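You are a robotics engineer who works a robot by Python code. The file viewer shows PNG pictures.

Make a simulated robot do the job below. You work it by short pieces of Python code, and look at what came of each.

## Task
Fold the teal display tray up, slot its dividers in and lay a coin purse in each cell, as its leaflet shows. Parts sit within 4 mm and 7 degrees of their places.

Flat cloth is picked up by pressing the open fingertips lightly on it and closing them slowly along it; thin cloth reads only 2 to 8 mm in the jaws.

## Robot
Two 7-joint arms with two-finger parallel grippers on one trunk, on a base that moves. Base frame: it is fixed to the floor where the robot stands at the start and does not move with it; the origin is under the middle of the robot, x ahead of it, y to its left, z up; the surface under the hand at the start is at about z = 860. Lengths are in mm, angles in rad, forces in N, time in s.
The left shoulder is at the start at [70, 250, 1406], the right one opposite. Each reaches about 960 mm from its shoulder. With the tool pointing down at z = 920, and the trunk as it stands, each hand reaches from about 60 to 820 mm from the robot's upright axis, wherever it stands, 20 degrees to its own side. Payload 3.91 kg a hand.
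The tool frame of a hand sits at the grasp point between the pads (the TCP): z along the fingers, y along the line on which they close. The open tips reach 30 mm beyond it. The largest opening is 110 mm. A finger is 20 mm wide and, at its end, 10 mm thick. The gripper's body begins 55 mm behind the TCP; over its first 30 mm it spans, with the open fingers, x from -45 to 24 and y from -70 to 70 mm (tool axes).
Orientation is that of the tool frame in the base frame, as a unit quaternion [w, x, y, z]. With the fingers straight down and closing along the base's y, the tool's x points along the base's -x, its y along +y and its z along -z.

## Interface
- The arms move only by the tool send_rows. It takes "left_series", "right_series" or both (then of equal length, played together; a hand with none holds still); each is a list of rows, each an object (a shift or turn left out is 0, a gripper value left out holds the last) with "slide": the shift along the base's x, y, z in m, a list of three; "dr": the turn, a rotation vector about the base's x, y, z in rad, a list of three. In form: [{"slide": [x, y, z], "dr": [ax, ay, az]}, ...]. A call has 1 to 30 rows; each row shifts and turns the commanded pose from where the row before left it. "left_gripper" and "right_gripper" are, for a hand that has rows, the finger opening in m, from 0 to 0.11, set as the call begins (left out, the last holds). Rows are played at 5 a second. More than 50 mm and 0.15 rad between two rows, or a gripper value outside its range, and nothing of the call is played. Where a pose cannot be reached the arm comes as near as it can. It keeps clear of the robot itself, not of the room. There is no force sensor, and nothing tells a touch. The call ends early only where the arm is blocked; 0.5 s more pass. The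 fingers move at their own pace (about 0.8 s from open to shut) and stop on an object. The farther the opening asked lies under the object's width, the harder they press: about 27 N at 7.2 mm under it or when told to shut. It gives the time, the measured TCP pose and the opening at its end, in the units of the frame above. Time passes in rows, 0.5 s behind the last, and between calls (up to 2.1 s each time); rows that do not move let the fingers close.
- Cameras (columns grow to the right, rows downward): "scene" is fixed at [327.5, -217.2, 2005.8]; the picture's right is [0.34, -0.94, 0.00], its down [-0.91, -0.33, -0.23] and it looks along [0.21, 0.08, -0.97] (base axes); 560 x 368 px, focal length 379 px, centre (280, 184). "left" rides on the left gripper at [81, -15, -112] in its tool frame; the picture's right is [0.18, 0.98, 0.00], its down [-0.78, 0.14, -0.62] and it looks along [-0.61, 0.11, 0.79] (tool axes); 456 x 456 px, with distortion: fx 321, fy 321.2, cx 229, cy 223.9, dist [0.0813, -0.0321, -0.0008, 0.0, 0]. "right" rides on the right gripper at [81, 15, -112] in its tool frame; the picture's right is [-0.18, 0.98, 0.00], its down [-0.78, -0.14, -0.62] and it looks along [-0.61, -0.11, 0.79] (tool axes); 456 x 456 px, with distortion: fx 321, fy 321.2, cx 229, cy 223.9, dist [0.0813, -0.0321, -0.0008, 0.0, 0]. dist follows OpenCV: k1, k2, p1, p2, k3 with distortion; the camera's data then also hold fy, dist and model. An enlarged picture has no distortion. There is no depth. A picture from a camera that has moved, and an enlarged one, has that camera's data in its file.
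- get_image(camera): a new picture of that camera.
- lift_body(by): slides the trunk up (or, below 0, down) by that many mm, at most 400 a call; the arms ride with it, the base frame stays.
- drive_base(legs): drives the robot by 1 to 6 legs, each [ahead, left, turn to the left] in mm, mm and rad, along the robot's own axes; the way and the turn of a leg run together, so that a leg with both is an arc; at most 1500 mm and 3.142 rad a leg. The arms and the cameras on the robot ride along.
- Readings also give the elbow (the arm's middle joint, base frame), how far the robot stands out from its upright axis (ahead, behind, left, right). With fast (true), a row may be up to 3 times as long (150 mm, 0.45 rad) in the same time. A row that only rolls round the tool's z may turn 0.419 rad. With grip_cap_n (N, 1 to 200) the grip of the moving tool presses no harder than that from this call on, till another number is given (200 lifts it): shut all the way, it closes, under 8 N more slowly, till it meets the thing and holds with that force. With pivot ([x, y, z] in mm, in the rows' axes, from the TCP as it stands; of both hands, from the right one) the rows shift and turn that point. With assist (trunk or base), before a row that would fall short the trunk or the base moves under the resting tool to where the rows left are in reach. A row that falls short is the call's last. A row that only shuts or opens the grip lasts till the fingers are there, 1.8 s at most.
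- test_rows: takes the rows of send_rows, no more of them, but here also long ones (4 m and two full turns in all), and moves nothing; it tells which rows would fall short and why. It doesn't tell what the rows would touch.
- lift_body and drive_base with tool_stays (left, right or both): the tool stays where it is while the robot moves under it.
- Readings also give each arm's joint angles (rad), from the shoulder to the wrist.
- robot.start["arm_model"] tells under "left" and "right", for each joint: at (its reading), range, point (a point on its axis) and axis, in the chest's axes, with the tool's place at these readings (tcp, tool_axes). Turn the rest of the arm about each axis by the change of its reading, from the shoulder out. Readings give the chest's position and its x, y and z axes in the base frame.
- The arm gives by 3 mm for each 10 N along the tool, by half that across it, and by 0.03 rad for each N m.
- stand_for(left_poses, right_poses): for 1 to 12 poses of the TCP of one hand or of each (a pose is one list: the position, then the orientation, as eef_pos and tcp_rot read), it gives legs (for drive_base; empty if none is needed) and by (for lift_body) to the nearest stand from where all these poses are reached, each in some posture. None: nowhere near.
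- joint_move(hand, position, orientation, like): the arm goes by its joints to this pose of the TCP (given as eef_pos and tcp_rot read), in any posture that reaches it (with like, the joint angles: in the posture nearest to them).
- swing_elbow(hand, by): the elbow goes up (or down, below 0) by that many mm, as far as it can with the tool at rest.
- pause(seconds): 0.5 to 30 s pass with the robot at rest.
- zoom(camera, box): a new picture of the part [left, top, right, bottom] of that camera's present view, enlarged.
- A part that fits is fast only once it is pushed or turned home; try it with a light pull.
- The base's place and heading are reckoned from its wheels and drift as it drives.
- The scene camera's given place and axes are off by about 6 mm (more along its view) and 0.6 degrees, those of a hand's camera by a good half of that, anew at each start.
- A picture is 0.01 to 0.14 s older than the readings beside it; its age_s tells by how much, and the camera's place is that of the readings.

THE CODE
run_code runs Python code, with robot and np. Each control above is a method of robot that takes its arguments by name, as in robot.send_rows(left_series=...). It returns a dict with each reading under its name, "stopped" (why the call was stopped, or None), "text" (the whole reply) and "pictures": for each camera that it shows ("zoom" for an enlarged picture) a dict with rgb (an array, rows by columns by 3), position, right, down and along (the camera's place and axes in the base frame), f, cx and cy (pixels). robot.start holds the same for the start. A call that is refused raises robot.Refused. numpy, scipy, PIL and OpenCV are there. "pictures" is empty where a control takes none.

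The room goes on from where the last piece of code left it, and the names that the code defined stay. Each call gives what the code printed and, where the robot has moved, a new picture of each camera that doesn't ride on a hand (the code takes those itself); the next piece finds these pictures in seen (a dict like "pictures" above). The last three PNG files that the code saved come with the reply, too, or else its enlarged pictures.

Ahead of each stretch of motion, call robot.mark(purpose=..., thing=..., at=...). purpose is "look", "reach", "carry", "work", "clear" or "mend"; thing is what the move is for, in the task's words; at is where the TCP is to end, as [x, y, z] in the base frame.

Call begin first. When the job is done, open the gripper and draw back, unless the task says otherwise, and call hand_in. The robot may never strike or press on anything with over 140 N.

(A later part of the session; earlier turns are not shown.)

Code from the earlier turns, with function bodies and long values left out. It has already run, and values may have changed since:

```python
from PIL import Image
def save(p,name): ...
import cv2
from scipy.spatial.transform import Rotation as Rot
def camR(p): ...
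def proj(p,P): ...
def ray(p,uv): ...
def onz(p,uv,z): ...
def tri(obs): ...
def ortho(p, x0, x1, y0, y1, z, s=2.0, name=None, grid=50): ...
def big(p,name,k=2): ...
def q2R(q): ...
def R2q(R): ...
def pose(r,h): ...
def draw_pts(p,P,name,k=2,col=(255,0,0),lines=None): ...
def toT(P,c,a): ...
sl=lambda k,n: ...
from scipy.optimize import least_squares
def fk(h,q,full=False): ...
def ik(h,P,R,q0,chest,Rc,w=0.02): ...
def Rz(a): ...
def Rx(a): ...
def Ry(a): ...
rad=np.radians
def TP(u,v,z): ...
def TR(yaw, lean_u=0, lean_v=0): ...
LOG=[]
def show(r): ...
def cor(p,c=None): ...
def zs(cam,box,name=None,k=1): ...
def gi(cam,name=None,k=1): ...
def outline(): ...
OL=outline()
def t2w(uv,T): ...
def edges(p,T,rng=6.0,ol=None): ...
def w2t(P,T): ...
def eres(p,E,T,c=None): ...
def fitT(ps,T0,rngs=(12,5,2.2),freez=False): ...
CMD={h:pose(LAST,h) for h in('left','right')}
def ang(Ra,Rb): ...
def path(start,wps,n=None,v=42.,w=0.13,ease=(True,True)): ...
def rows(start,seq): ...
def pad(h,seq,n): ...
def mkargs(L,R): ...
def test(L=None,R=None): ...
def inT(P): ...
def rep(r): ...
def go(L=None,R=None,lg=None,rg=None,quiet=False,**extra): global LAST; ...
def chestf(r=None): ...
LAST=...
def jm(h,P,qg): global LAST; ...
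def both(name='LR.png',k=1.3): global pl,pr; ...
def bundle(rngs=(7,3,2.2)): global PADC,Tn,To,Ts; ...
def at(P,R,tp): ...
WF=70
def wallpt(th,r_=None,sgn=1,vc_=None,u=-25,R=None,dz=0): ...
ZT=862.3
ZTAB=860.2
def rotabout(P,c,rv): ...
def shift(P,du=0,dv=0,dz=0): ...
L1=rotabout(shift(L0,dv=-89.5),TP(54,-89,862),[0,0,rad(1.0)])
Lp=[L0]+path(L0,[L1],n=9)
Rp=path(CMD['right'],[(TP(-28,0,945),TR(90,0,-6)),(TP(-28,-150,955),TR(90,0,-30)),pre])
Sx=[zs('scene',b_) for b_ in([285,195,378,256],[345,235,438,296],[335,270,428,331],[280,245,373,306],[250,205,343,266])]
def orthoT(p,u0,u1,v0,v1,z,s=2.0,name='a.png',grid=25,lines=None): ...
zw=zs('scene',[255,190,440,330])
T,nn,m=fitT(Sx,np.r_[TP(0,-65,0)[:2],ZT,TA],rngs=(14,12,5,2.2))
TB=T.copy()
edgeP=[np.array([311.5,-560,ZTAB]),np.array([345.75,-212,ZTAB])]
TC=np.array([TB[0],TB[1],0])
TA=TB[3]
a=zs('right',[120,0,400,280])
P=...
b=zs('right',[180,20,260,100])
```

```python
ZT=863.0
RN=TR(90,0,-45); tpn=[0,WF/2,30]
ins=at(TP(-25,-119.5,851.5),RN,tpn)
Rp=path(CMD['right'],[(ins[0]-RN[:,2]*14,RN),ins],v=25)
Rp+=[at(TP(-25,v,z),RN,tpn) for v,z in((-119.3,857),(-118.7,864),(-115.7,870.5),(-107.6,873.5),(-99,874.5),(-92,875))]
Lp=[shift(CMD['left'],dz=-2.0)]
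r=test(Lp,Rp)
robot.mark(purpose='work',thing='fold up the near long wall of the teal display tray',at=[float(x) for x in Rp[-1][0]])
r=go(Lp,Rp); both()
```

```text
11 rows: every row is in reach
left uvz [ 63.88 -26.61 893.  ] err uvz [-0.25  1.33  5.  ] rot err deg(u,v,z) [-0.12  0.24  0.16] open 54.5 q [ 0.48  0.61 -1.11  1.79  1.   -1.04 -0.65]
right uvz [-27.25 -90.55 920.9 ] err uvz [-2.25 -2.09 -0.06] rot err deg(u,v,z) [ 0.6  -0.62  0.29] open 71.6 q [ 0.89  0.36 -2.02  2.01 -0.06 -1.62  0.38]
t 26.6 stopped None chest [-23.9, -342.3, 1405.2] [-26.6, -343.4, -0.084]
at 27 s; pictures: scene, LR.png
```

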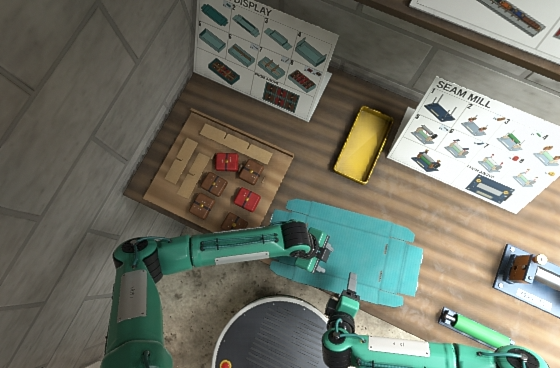

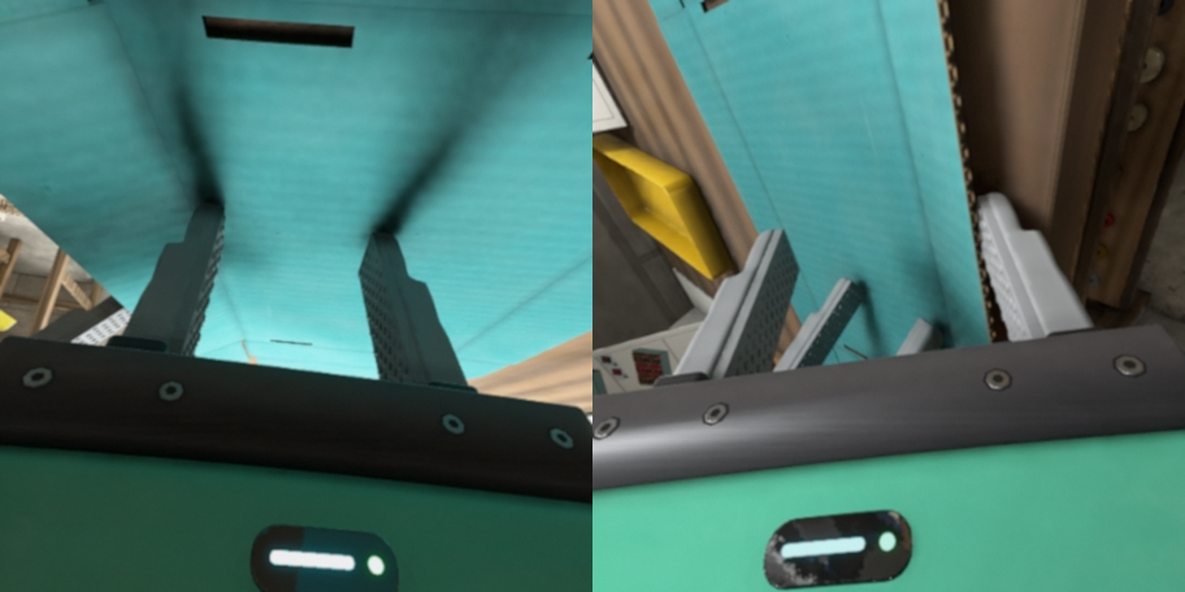

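```python
Sx=[zs('scene',b_) for b_ in([285,190,378,251],[345,215,438,276],[335,255,428,316],[280,245,373,306],[250,200,343,261])]
OLfar=OL[(OL[:,1]>-75)]
def fitT(ps,T0,rngs=(12,5,2.2),freez=False,ol=None):
    T=np.array(T0,float)
    for g in rngs:
        Es=[edges(p,T,g,ol) for p in ps]
        def mk(x): return np.array([x[0],x[1],x[3] if freez else T0[2],x[2]])
        f=lambda x: np.concatenate([eres(p,E,mk(x)) for p,E in zip(ps,Es) if len(E)]+[[0.01*(x[3]-T0[2])]])
        s=least_squares(f,[T[0],T[1],T[3],T[2]],loss='soft_l1',f_scale=0.4,x_scale=[1,1,.005,1]); T=mk(s.x)
    return T,[len(E) for E in Es],np.median(np.abs(s.fun))
T,nn,m=fitT(Sx,np.r_[TP(0,10,0)[:2],ZT,TA+rad(7)],rngs=(14,12,5,2.2),ol=OLfar); print(inT(T[:3]),np.degrees(T[3]-TA),nn,m)
zw=zs('scene',[255,190,440,330])
orthoT([zw]+Sx,-260,260,-160,180,ZT,2.2)
b=zs('right',[200,0,456,280],'b.png',1.8)
```

```text
[  9.45  16.45 863.  ] 6.631022698658077 [88, 97, 42, 0, 56] 0.1012582748933113
at 27 s; pictures: a.png, b.png
```

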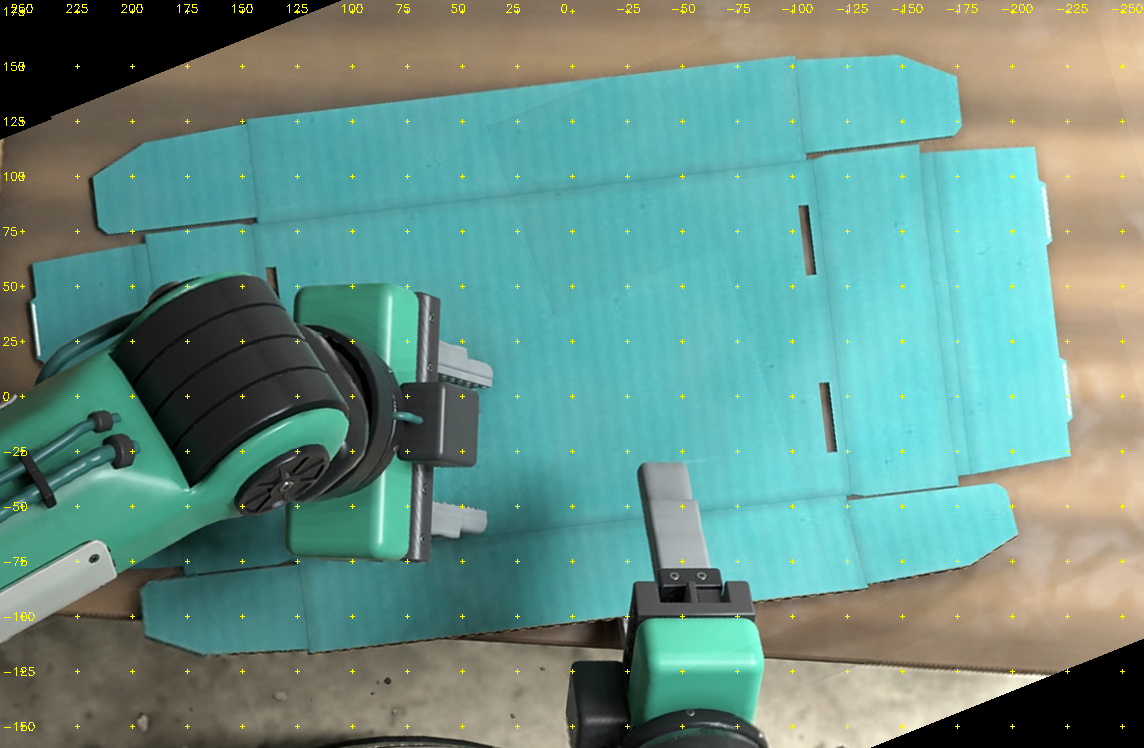

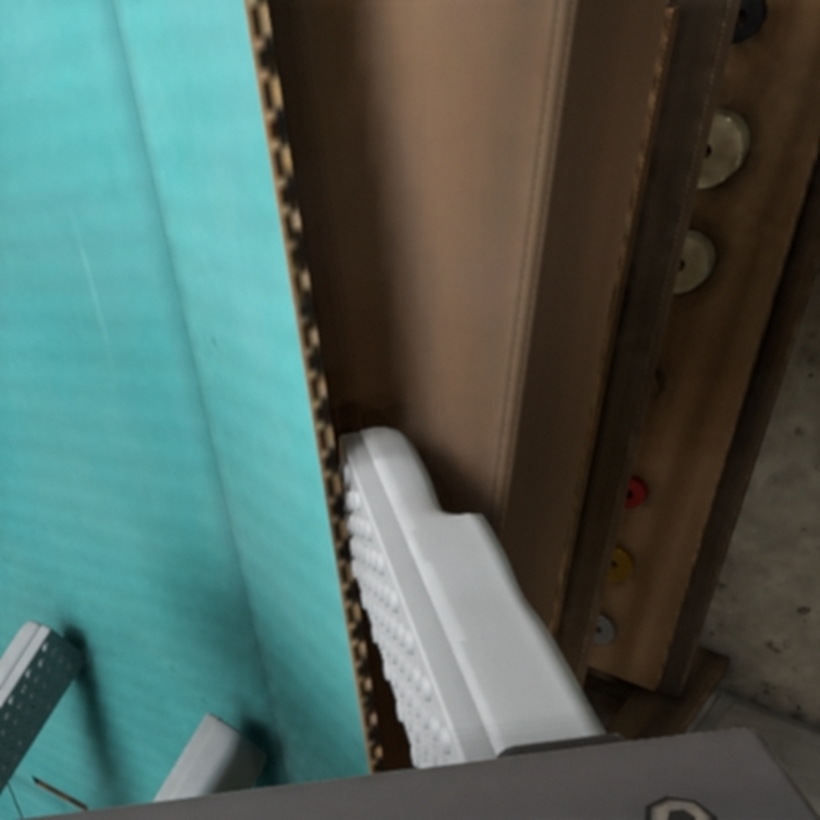

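```python
TB=T.copy(); TC=np.array([TB[0],TB[1],0]); TA=TB[3]
TH=2.7; ZM=861.6
def hinge(p,a,th):
    Q=Rot.from_rotvec(np.asarray(a,float)*rad(th)).as_matrix(); M=np.eye(4); M[:3,:3]=Q; M[:3,3]=np.asarray(p)-Q@np.asarray(p); return M
def panels(A):
    """panel polygons in tray coords (v,u,z from mid-plane). A: dict of angles. keys sN,sF,tNL..,eL,eR,aL,aR (strip), bL,bR (flap)"""
    out={}; I=np.eye(4)
    def put(n,M,poly): out[n]=(M,np.array([[v,u,0] for u,v in poly],float))
    put('base',I,[(-128,-76.4),(128,-76.4),(128,76.4),(-128,76.4)])
    for sn,sv in(('N',-1),('F',1)):
        M=hinge([sv*76.4,0,0],[0,-sv,0],A.get('s'+sn,0)); put('s'+sn,M,[(-125.6,sv*76.4),(125.6,sv*76.4),(125.6,sv*124.3),(-125.6,sv*124.3)])
        for en,su in(('L',1),('R',-1)):
            M2=M@hinge([0,su*125.2,0],[su,0,0],A.get('t'+sn+en,0))
            put('t'+sn+en,M2,[(su*u,sv*v) for u,v in((125.7,79.6),(193.7,79.7),(197.5,83.8),(197.5,106.4),(173,119.2),(125.7,122.8))])
    for en,su in(('L',1),('R',-1)):
        M=hinge([0,su*128,0],[su,0,0],A.get('e'+en,0)); put('e'+en,M,[(su*128,-77.8),(su*177,-77.9),(su*177,77.9),(su*128,77.8)])
        M=M@hinge([0,su*177.3,0],[su,0,0],A.get('a'+en,0)); put('a'+en,M,[(su*177.3,-74.2),(su*184.5,-73.9),(su*184.5,73.9),(su*177.3,74.2)])
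        M=M@hinge([0,su*184.5,0],[su,0,0],A.get('b'+en,0)); put('b'+en,M,[(su*u,v) for u,v in((184.5,-73.9),(229.3,-70.7),(229.3,-56),(232,-53.6),(232,-27.4),(229.3,-25),(229.3,25),(232,27.4),(232,53.6),(229.3,56),(229.3,70.7),(184.5,73.9))])
    return out
def Mtray(T=None,z=None):
    M=np.eye(4)
    if T is None: M[:3,:3]=Rz(TA); M[:3,3]=[TC[0],TC[1],ZM]
    else: M[:3,:3]=Rz(T[3]); M[:3,3]=[T[0],T[1],ZM]
    return M
def overlay(p,A,name,k=2,M0=None,only=None,faces=(1,)):
    M0=Mtray() if M0 is None else M0; q=cor(p)
    im=cv2.resize(np.asarray(p['rgb']).astype(np.uint8),None,fx=k,fy=k,interpolation=cv2.INTER_CUBIC)
    for n,(M,poly) in panels(A).items():
        if only and not any(n.startswith(o) for o in only): continue
        for sg in faces:
            P=poly+[0,0,sg*TH/2]; P=np.concatenate([np.linspace(P[i],P[(i+1)%len(P)],max(2,int(np.linalg.norm(P[i]-P[(i+1)%len(P)])/4))) for i in range(len(P))])
            MM=M0@M; uv=proj(q,P@MM[:3,:3].T+MM[:3,3])*k-.5
            for u,v in uv:
                if abs(u)<5000 and abs(v)<5000: cv2.circle(im,(int(round(u)),int(round(v))),1,(255,0,0) if sg>0 else (255,255,0),-1)
    if name: Image.fromarray(im).save(name)
    return im
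ims=[overlay(b,{'sN':a_},None,k=1.2,only=['base','sN'],faces=(1,-1)) for a_ in(20,25,30)]
Image.fromarray(np.hstack(ims)).save('a.png')
t,R=pose(LAST,'right'); print(inT(t+R@np.array([0,34,30])),inT(CMD['right'][0]+CMD['right'][1]@np.array([0,35,30])))
t,R=pose(LAST,'left'); print([inT(t+R@np.array([10,s*27.5,30])) for s in(1,-1)])
```

```text
[ -24.22 -113.86  875.68] [ -21.7 -111.7  875. ]
[array([ 48.63, -10.23, 862.04]), array([ 57.16, -64.56, 861.94])]
at 27 s; pictures: a.png
```

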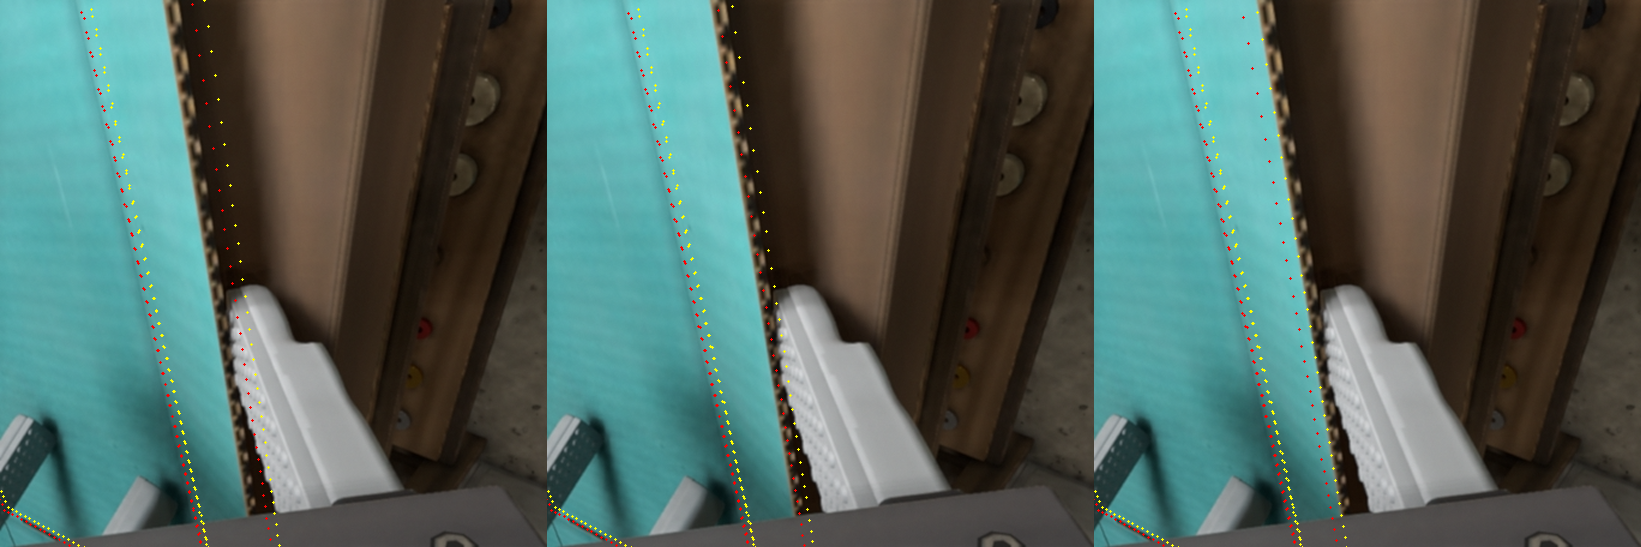

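```python
def ecorner(th): return (-76.4-47.9*np.cos(rad(th))-1.35*np.sin(rad(th)), ZM+47.9*np.sin(rad(th))-1.35*np.cos(rad(th)))
cp=[0,34,21.5]
c0=inT(CMD['right'][0]+CMD['right'][1]@np.array(cp)); print(c0,ecorner(26.5))
Rp=[]
for th,ln,yw,dv in((29,-44,84.5,1.5),(35,-42,86.5,1.0),(43,-38,88.5,1.0),(52,-33,90,1.0),(61,-28,90,1.0),(68,-24,90,1.0),(70,-23,90,1.0)):
    v,z=ecorner(th); Rp.append(at(TP(-23,v+dv,z),Rz(rad(yw-90))@TR(90,0,ln),cp))
print([inT(p) for p,_ in Rp],inT(CMD['right'][0]))
Lp=[shift(CMD['left'],dz=-3.5)]
r=test(Lp,Rp)
r=go(Lp,Rp); both()
Sx=[zs('scene',b_) for b_ in([285,190,378,251],[345,215,438,276],[335,255,428,316],[250,200,343,261])]
T,nn,m=fitT(Sx,TB,rngs=(14,12,5,2.2),ol=OLfar); print(inT(T[:3]),np.degrees(T[3]-TA),nn,m)
```

```text
[ -21.09 -116.97  881.72] (np.float64(-119.86972296843524), np.float64(881.7647138597972))
[array([ -23.91, -107.97,  922.73]), array([ -23.66, -104.55,  926.7 ]), array([-23.35, -97.8 , 931.16]), array([-23.  , -89.15, 935.06]), array([-23.  , -79.88, 937.79]), array([-23.  , -72.28, 938.98]), array([-23.  , -70.15, 939.23])] [ -22.11 -108.19  920.96]
7 rows: every row is in reach
left uvz [ 58.81 -36.2  892.7 ] err uvz [-0.62  1.57  8.2 ] rot err deg(u,v,z) [-0.11 -0.19  0.42] open 54.5 q [ 0.47  0.61 -1.11  1.78  1.   -1.04 -0.65]
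right uvz [-23.23 -72.54 938.5 ] err uvz [-0.23 -2.39 -0.73] rot err deg(u,v,z) [0.47 0.07 0.22] open 71.0 q [ 1.05  0.4  -1.89  1.98  0.5  -1.35  0.1 ]
t 28.2 stopped None chest [-23.5, -342.2, 1406.8] [-26.6, -343.4, -0.084]
[ -0.14   0.48 863.  ] 0.21629709640085817 [90, 97, 44, 57] 0.11531307380442558
at 28 s; pictures: scene, LR.png
```

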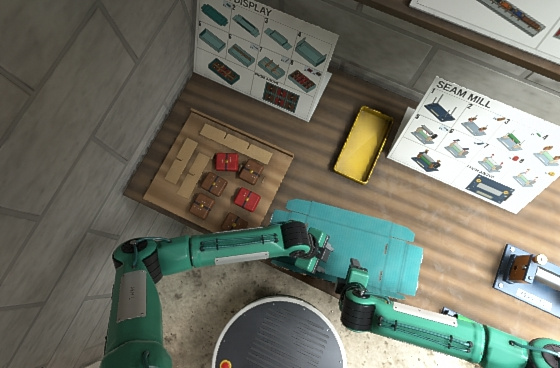

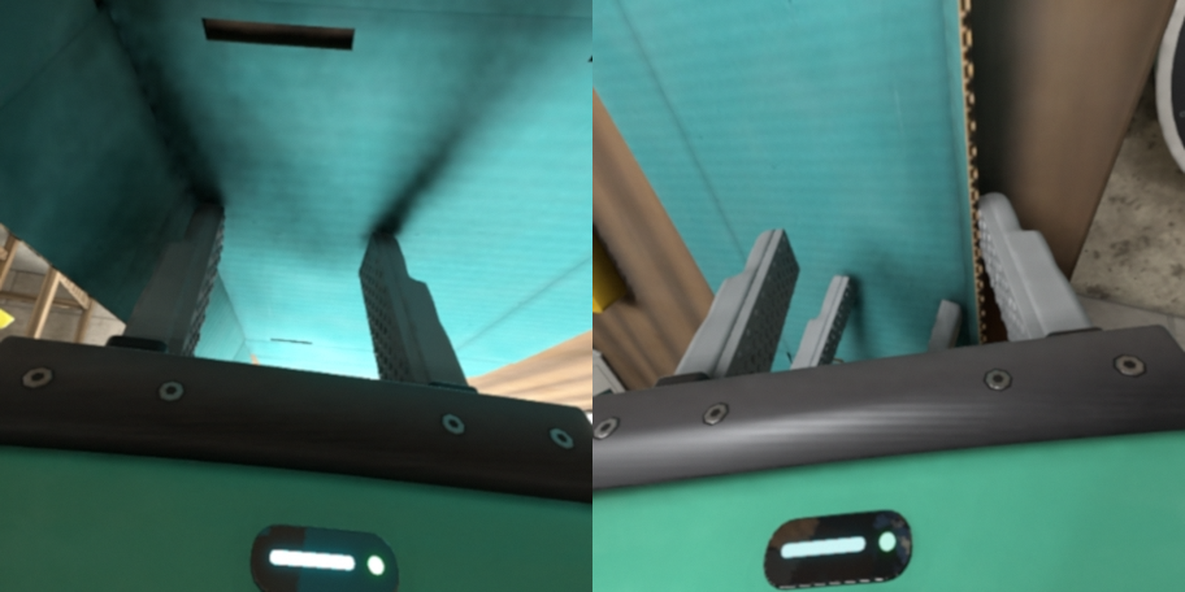

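```python
b0=zs('right',[200,0,400,270])
def onwall(th,rt,u=-23,sv=-1,yaw=90,off=0,dz=0,dv=0):
    """hand mid-plane along the wall at angle th, tips rt from the crease"""
    R=TR(yaw,0,sv*(90-th)); n=np.array([-sv*np.sin(rad(th)),np.cos(rad(th))])  # inward normal (v,z)
    v=sv*(76.4+rt*np.cos(rad(th)))+off*n[0]+dv; z=ZM+rt*np.sin(rad(th))+off*n[1]+dz
    return at(TP(u,v,z),R,[0,0,30])
Rp=path(CMD['right'],[onwall(67,38,off=16),onwall(67,25,off=0)],n=4)
robot.mark(purpose='reach',thing='near long wall of the teal display tray, to pinch it',at=[float(x) for x in onwall(67,12)[0]])
r=go(None,Rp)
b=zs('right',[160,0,400,270])
def wallfit(p,key,A,ths,k=1.0):
    ims=[overlay(p,{**A,key:a_},None,k=k,only=['base',key],faces=(1,-1)) for a_ in ths]; Image.fromarray(np.hstack(ims)).save('w.png')
ims=[overlay(b0,{'sN':a_},None,k=1.0,only=['base','sN'],faces=(1,-1)) for a_ in(64,68,72)]
Image.fromarray(np.hstack(ims)).save('a.png')
wallfit(b,'sN',{},(40,50,60))
```

```text
left uvz [ 58.81 -36.2  892.7 ] err uvz [-0.62  1.57  8.2 ] rot err deg(u,v,z) [-0.11 -0.19  0.42] open 54.5 q [ 0.47  0.61 -1.11  1.79  1.   -1.04 -0.65]
right uvz [-22.91 -97.39 912.6 ] err uvz [0.09 0.5  0.37] rot err deg(u,v,z) [ 0.06 -0.01  0.12] open 70.0 q [ 1.    0.4  -1.94  1.99  0.41 -1.35  0.15]
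t 29.4 stopped None chest [-23.1, -342.3, 1405.3] [-26.5, -343.4, -0.084]
at 29 s; pictures: scene, a.png, w.png
```

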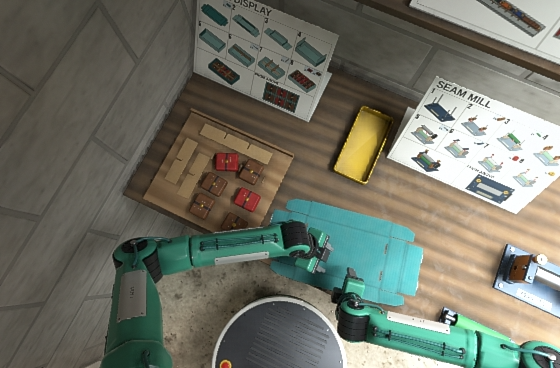

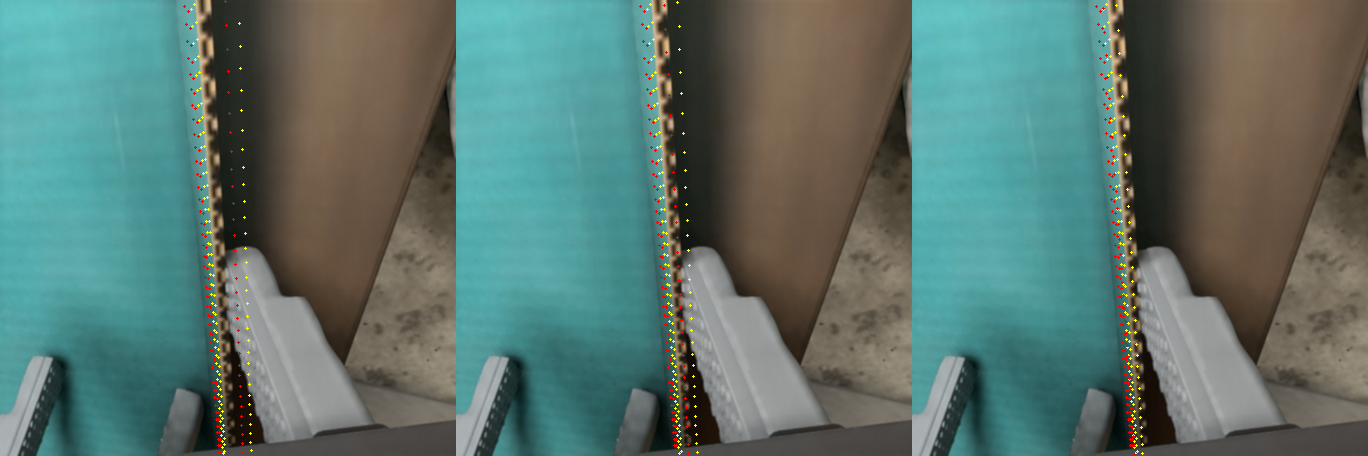

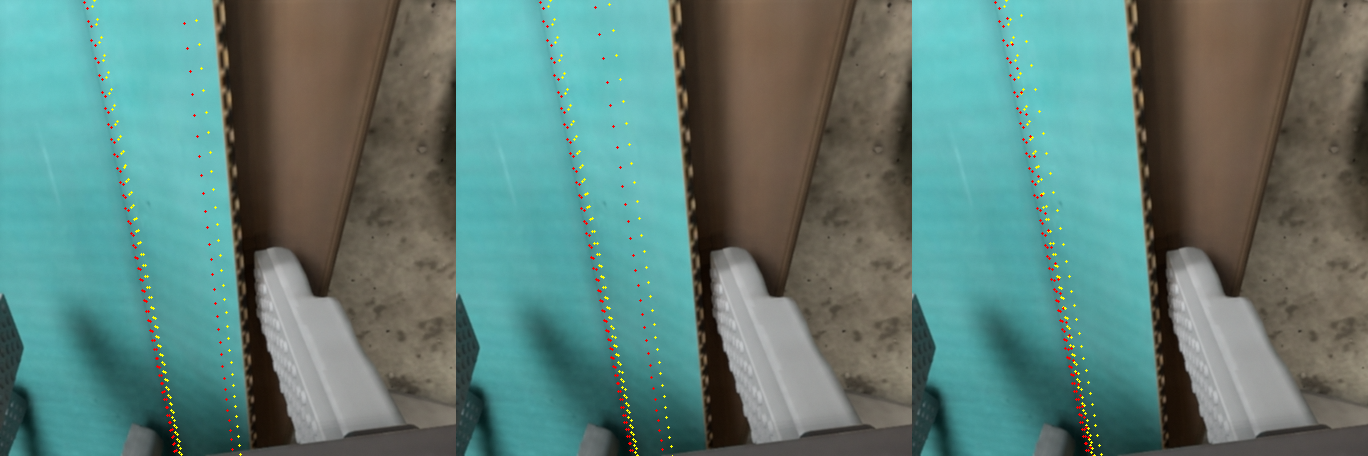

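```python
RH=TR(-90,30)
Lh=(TP(58,16,884.0),RH)
Lp=path(CMD['left'],[shift(CMD['left'],dz=16),(TP(59,8,901),RH),(TP(58,16,893),RH)],v=22,w=0.1)+[(TP(58,16,888),RH),Lh]
def wallpush(th,thh,u=-23,r_=38,sv=-1,yaw=90,hw=34,pre=1.0):
    R=TR(yaw,0,sv*(90-thh)); rr_=47.9 if th<=thh else r_
    v=-76.4-rr_*np.cos(rad(th))+(pre-1.35)*np.sin(rad(th)); z=ZM+rr_*np.sin(rad(th))+(pre-1.35)*np.cos(rad(th))
    return at(TP(u,v,z),R,[0,hw,30-(47.9-r_) if th<=thh else 30])
Rp=[CMD['right']]*(len(Lp)-2)+path(CMD['right'],[wallpush(33,67)],n=2)
Rp+=[wallpush(a_,b_) for a_,b_ in((41,67),(52,69),(64,73),(76,79),(87,87),(98,90),(109,90),(119,90),(126,90),(128,90))]
print(np.array([inT(p) for p,_ in Rp]))
r=test(Lp,Rp)
robot.mark(purpose='work',thing='over-fold the near long wall of the teal display tray',at=[float(x) for x in Rp[-1][0]])
r=go(Lp,Rp); both()
b0=zs('right',[160,0,400,270]); wallfit(b0,'sN',{},(120,128,136))
```

```text
[[-23.   -97.89 912.23]
 [-23.   -97.89 912.23]
 [-23.   -97.89 912.23]
 [-23.   -97.89 912.23]
 [-23.   -97.89 912.23]
 [-23.   -97.89 912.23]
 [-23.   -95.6  915.7 ]
 [-23.   -93.32 919.18]
 [-23.   -89.34 924.55]
 [-23.   -81.63 930.08]
 [-23.   -71.07 933.66]
 [-23.   -58.79 934.21]
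 [-23.   -46.35 931.27]
 [-23.   -37.46 929.28]
 [-23.   -30.36 927.64]
 [-23.   -24.28 925.01]
 [-23.   -20.35 922.55]
 [-23.   -19.28 921.76]]
18 rows: every row is in reach
left uvz [ 56.9   18.31 893.6 ] err uvz [-1.1   2.31  9.6 ] rot err deg(u,v,z) [-0.08 -0.38  0.22] open 54.8 q [ 0.5   0.57 -1.06  1.69  0.99 -1.02 -0.57]
right uvz [-22.85 -19.15 923.9 ] err uvz [0.15 0.13 2.14] rot err deg(u,v,z) [0.64 0.19 0.03] open 71.0 q [ 1.11  0.33 -1.78  1.66  1.1  -1.27 -0.29]
t 33.4 stopped None chest [-25.3, -342.5, 1406.0] [-26.5, -343.4, -0.084]
at 33 s; pictures: scene, LR.png, w.png
```

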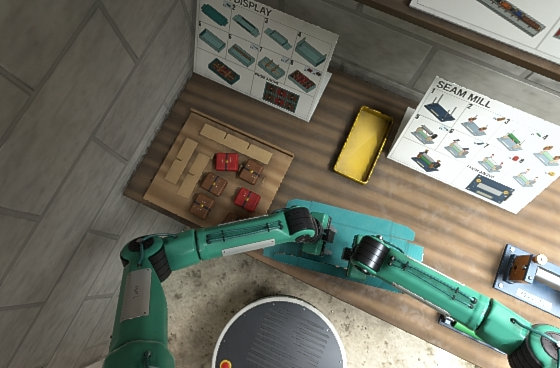

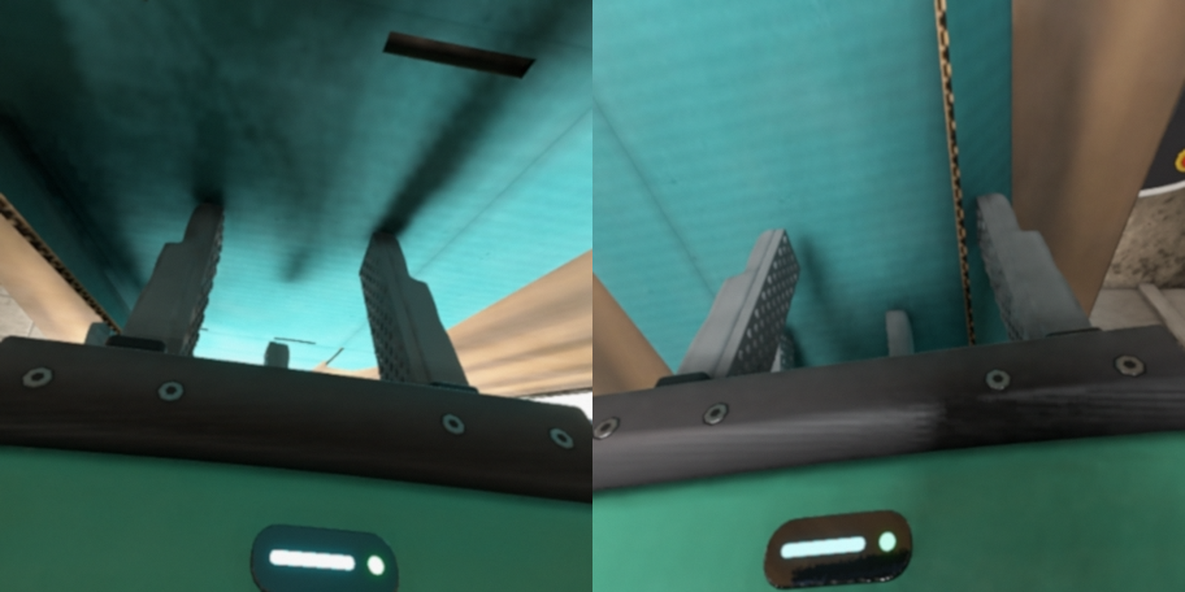

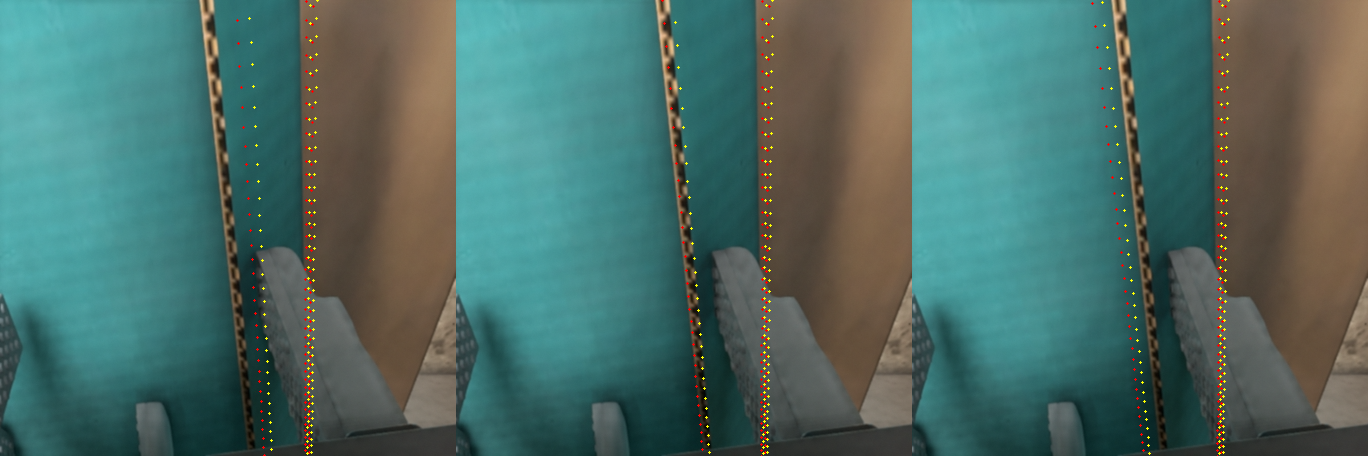

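```python
Rp=[wallpush(112,90),wallpush(92,90)]
Rp+=path(Rp[-1],[onwall(90,28,u=-40,off=14,dv=2),onwall(90,13,u=-72,dv=2)],v=25,ease=(False,True))
robot.mark(purpose='reach',thing='near long wall of the teal display tray, to pinch it',at=[float(x) for x in Rp[-1][0]])
r=go(None,Rp)
Sx=[zs('scene',b_) for b_ in([285,190,378,251],[345,215,438,276],[335,255,428,316],[250,200,343,261])]
T,nn,m=fitT(Sx,TB,rngs=(12,5,2.2),ol=OLfar); print(inT(T[:3]),np.degrees(T[3]-TA),nn,m)
TB=T.copy(); TC=np.array([TB[0],TB[1],0]); TA=TB[3]
b0=zs('right',[130,0,370,270]); wallfit(b0,'sN',{},(70,80,90)); both()
```

```text
left uvz [ 56.8  18.3 893.6] err uvz [-1.2  2.3  9.6] rot err deg(u,v,z) [-0.08 -0.38  0.22] open 54.8 q [ 0.5   0.57 -1.06  1.69  0.98 -1.02 -0.57]
right uvz [-71.47 -73.87 905.1 ] err uvz [0.53 0.53 0.5 ] rot err deg(u,v,z) [ 0.16  0.17 -0.13] open 69.8 q [ 1.08  0.47 -1.85  1.82  0.99 -1.23 -0.22]
t 35.6 stopped None chest [-23.4, -341.4, 1406.9] [-26.5, -343.4, -0.084]
[ -1.24   1.91 863.  ] 0.7039532138156664 [76, 88, 12, 61] 0.1002112647134652
at 36 s; pictures: scene, w.png, LR.png
```

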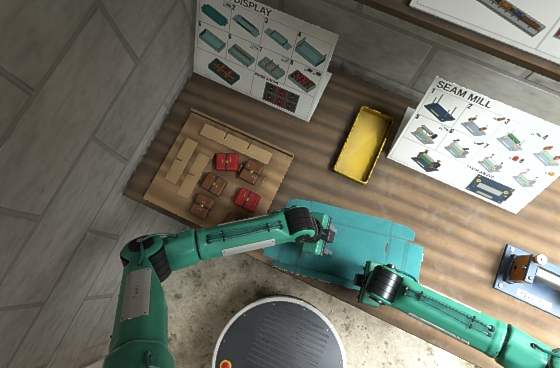

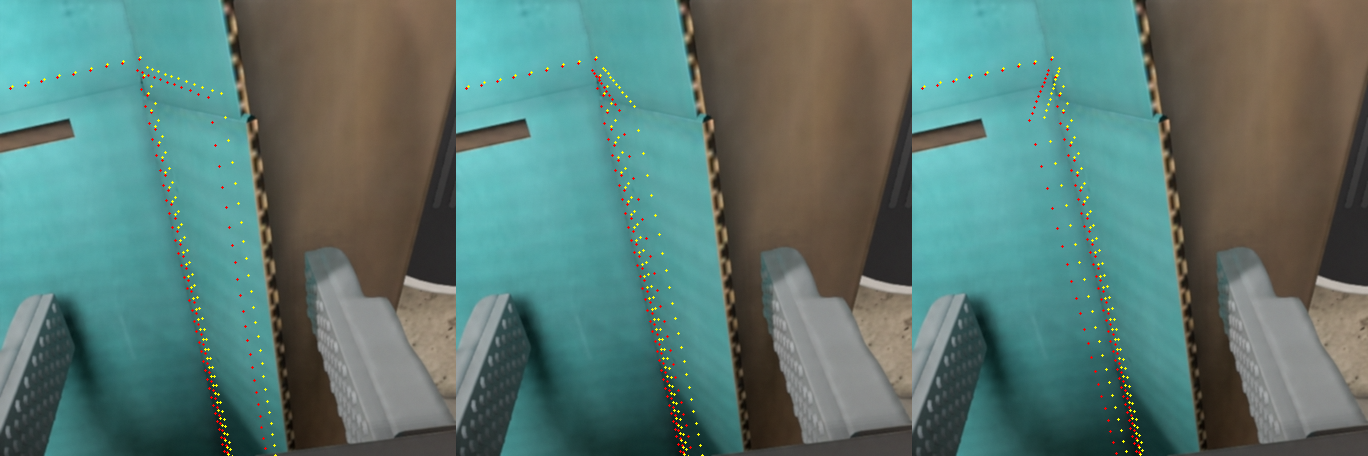

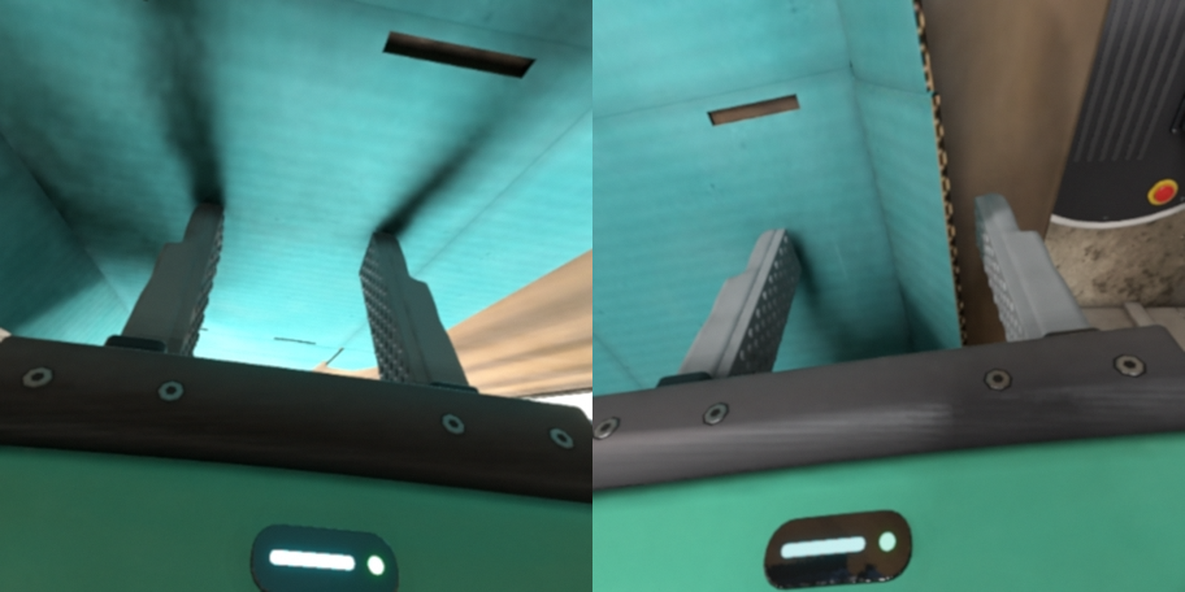

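```python
zl=zs('left',[270,0,440,110]); zr_=zs('right',[60,20,230,130])
ims=[overlay(zl,{'sN':62},None,k=1.5,only=['base','sN']),overlay(zr_,{'sN':62},None,k=1.5,only=['base','sN'])]
for im,p in zip(ims,(zl,zr_)):
    for su in(1,-1):
        for sv in(1,-1):
            for u,v in((119.5,24.6),(124.2,24.6),(119.5,56.3),(124.2,56.3)):
                uv=proj(cor(p),TP(su*u,sv*v,ZT))*1.5
                if abs(uv).max()<3000: cv2.drawMarker(im,(int(uv[0]),int(uv[1])),(255,0,255),cv2.MARKER_CROSS,9,1)
Image.fromarray(np.hstack(ims)).save('a.png')
zw=zs('scene',[255,190,440,330])
orthoT([zw]+Sx,-260,260,-160,160,ZT,2.2,name='b.png')
```

```text
at 36 s; pictures: a.png, b.png
```

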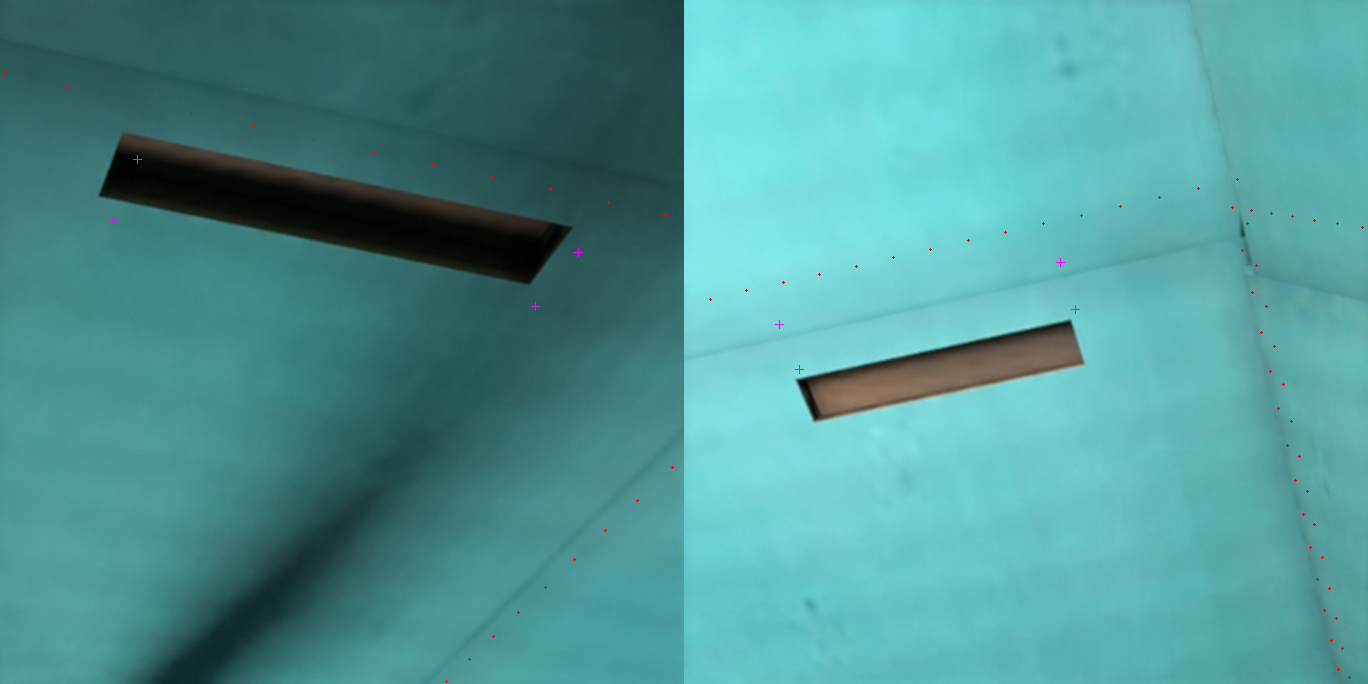

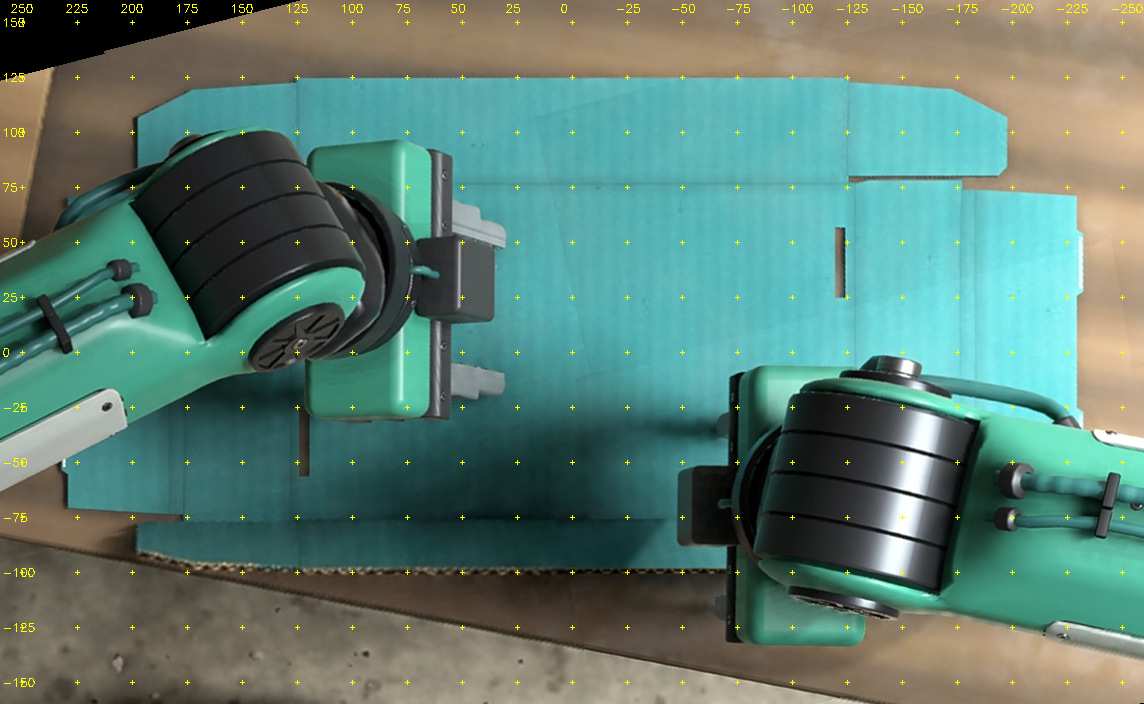

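```python
import os,glob
fs=sorted(glob.glob('*scene*')); print(len(fs),fs[:40]); print(os.listdir('.')[:30])
print([l for t in LOG for l in t.split('\n') if l.startswith('chest axes')])
```

```text
0 []
['l1.png', 'o3.png', 'now.json', '.link', 't.png', 'L.png', 'leaf.png', 'l2.png', '.new', 'parts.png', 'a.png', 'l3.png', 'R.png', '.mark', 'c.png', 'w.png', 'blank.png', '.shown', 'o1.png', 'f_left.png', 'printed.txt', 'LR.png', 'zr.png', 'o2.png', 'pics', 'f_right.png', 'b.png']
['chest axes: [[0.9963, -0.0861, -0.0028], [0.0861, 0.9963, -0.0005], [0.0028, 0.0002, 1.0]]', 'chest axes: [[0.9963, -0.0862, -0.0028], [0.0862, 0.9963, -0.0004], [0.0028, 0.0002, 1.0]]', 'chest axes: [[0.9963, -0.0861, -0.0028], [0.0861, 0.9963, -0.0004], [0.0028, 0.0001, 1.0]]', 'chest axes: [[0.9963, -0.0861, -0.0029], [0.0861, 0.9963, -0.0005], [0.003, 0.0002, 1.0]]', 'chest axes: [[0.9963, -0.0862, -0.0028], [0.0862, 0.9963, -0.0005], [0.0028, 0.0002, 1.0]]', 'chest axes: [[0.9963, -0.086, -0.0033], [0.086, 0.9963, -0.0006], [0.0033, 0.0003, 1.0]]', 'chest axes: [[0.9963, -0.0861, -0.0026], [0.0861, 0.9963, -0.0006], [0.0026, 0.0004, 1.0]]', 'chest axes: [[0.9963, -0.086, -0.0023], [0.086, 0.9963, -0.0006], [0.0023, 0.0004, 1.0]]', 'chest axes: [[0.9963, -0.0862, -0.0023], [0.0862, 0.9963, -0.0001], [0.0023, -0.0001, 1.0]]', 'chest axes: [[0.9963, -0.0862, -0.0022], [0.0862, 0.9963, -0.0004], [0.0022, 0.0002, 1.0]]', 'chest axes: [[0.9963, -0.0861, -0.0023], [0.0861, 0.9963, -0.0005], [0.0023, 0.0003, 1.0]]', 'chest axes: [[0.9963, -0.0861, -0.0014], [0.0861, 0.9963, -0.0002], [0.0014, 0.0001, 1.0]]', 'chest axes: [[0.9963, -0.0862, -0.0019], [0.0862, 0.9963, -0.0002], [0.002, 0.0, 1.0]]']
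at 36 s; pictures: none, as the robot has not moved
```

```python
U0=-72
Rp=path(CMD['right'],[wallpush(62,90,u=U0)],n=2)+[wallpush(a_,90,u=U0) for a_ in(76,92,108,123,134,140)]
Rp=[(TP(U0,*inT(p)[1:]),R) for p,R in Rp]
print(np.array([inT(p) for p,_ in Rp]))
robot.mark(purpose='work',thing='crease the near long wall of the teal display tray flat so that it stays upright',at=[float(x) for x in wallpush(168,90,u=U0)[0]])
r=go(None,Rp)
t,R=pose(r,'right'); c=inT(t+R@np.array([0,34,30])); print(c,np.degrees(np.arctan2(c[2]-ZM,-76.4-c[1])))
both()
```

```text
[[-72.   -71.19 914.21]
 [-72.   -65.2  923.83]
 [-72.   -54.33 928.09]
 [-72.   -41.42 929.59]
 [-72.   -30.99 927.85]
 [-72.   -22.   923.66]
 [-72.   -16.25 919.18]
 [-72.   -13.52 916.29]]
left uvz [ 57.9   17.41 893.6 ] err uvz [-1.15  2.6   9.6 ] rot err deg(u,v,z) [-0.19 -0.39  0.42] open 54.8 q [ 0.5   0.56 -1.06  1.68  0.98 -1.02 -0.57]
right uvz [-72.15 -14.64 918.1 ] err uvz [-0.15 -1.13  1.81] rot err deg(u,v,z) [0.64 0.19 0.14] open 71.1 q [ 1.12  0.43 -1.79  1.67  1.11 -1.23 -0.38]
t 37.5 stopped None chest [-25.3, -342.0, 1405.9] [-26.6, -343.4, -0.084]
[-72.13 -48.98 888.48] 135.57034995553133
at 38 s; pictures: scene, LR.png
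```

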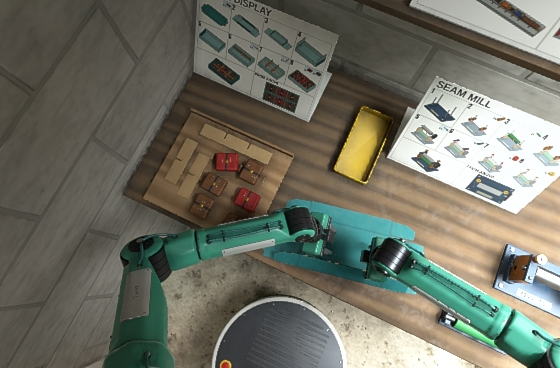

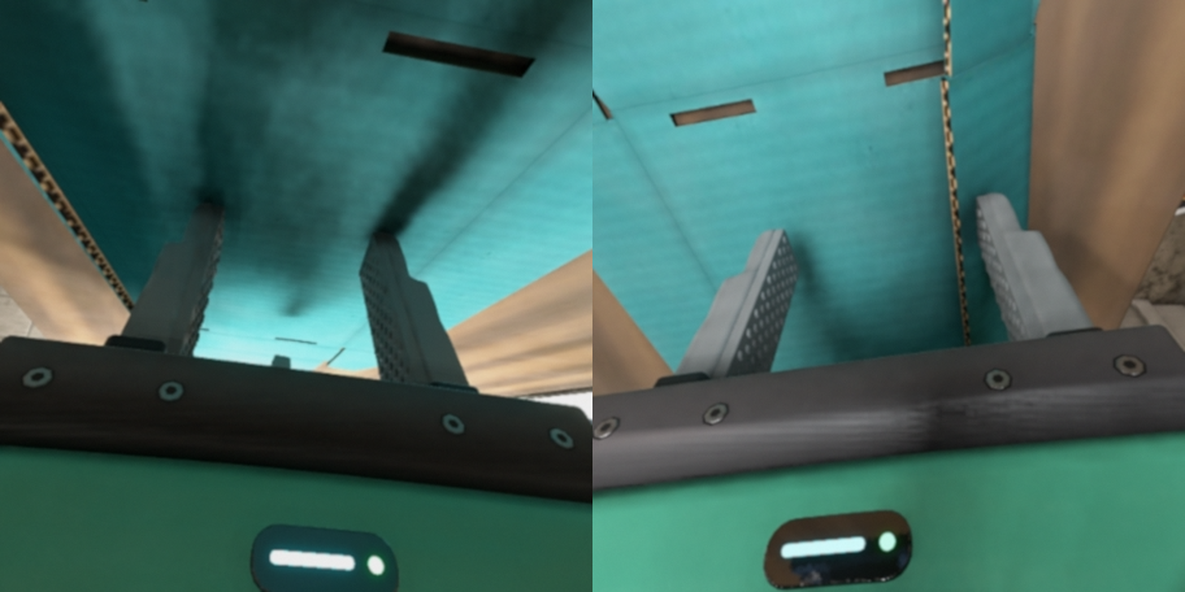

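```python
for grp in((147,154),(161,168)):
    r=go(None,[wallpush(a_,90,u=U0) for a_ in grp])
    t,R=pose(r,'right'); c=inT(t+R@np.array([0,34,30])); print(c,np.degrees(np.arctan2(c[2]-ZM,-76.4-c[1])))
    if t[2]-CMD['right'][0][2]>5.2: print('hard'); break
both()
b0=zs('right',[230,0,400,170],'a.png',1.6)
```

```text
left uvz [ 57.9   17.41 893.6 ] err uvz [-1.15  2.6   9.6 ] rot err deg(u,v,z) [-0.26 -0.37  0.18] open 54.8 q [ 0.5   0.56 -1.06  1.68  0.99 -1.02 -0.58]
right uvz [-72.56 -11.17 914.5 ] err uvz [-0.56 -2.77  5.93] rot err deg(u,v,z) [1.45 0.23 0.3 ] open 71.9 q [ 1.12  0.42 -1.79  1.64  1.13 -1.23 -0.41]
t 38.4 stopped None chest [-26.4, -342.6, 1406.8] [-26.6, -343.4, -0.084]
[-72.63 -45.92 885.37] 142.05591655939915
hard
at 39 s; pictures: scene, LR.png, a.png
```

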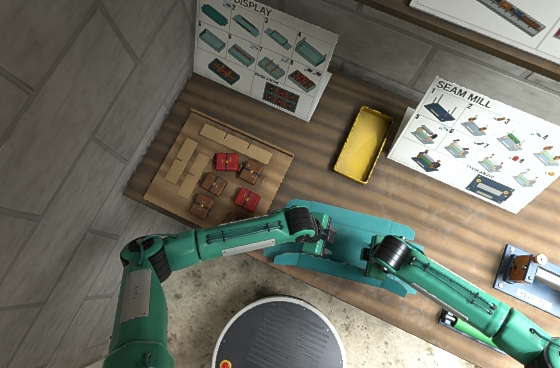

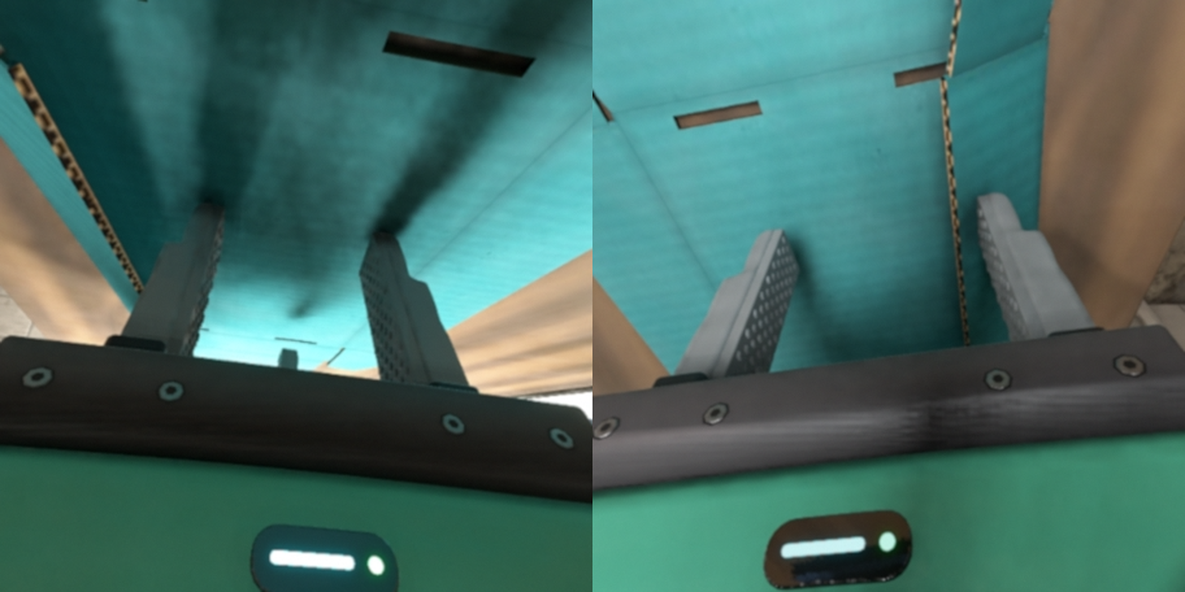

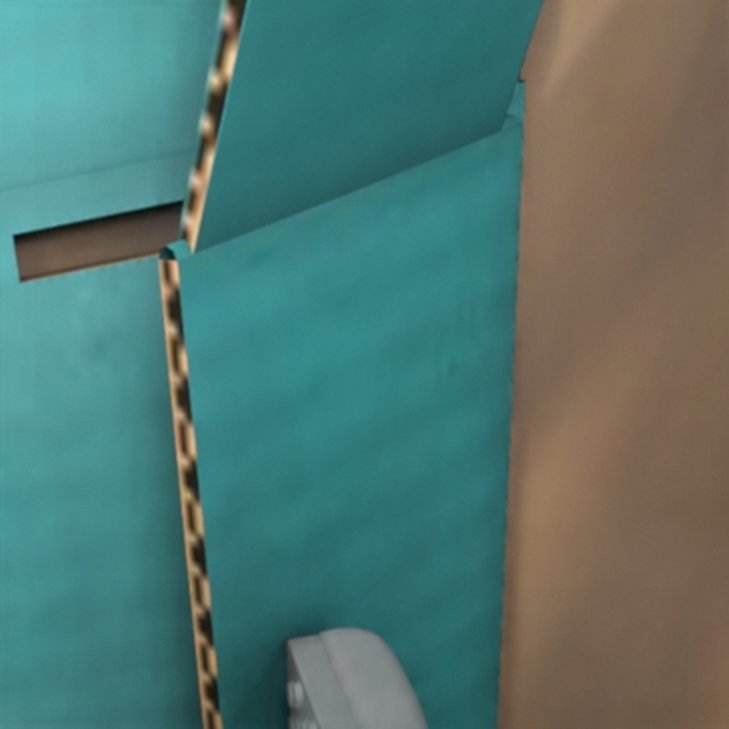

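```python
Rp=[wallpush(a_,90,u=U0) for a_ in(138,118,96)]
Rp+=path(Rp[-1],[onwall(80,30,u=U0,off=16),onwall(71,19,u=U0)],v=22,w=0.12,ease=(False,True))
robot.mark(purpose='reach',thing='near long wall of the teal display tray, to pinch it',at=[float(x) for x in Rp[-1][0]])
print(inT(Rp[-1][0]+Rp[-1][1]@np.array([0,45,30])))
```

```text
[ -72.   -125.13  864.91]
at 39 s; pictures: none, as the robot has not moved
```

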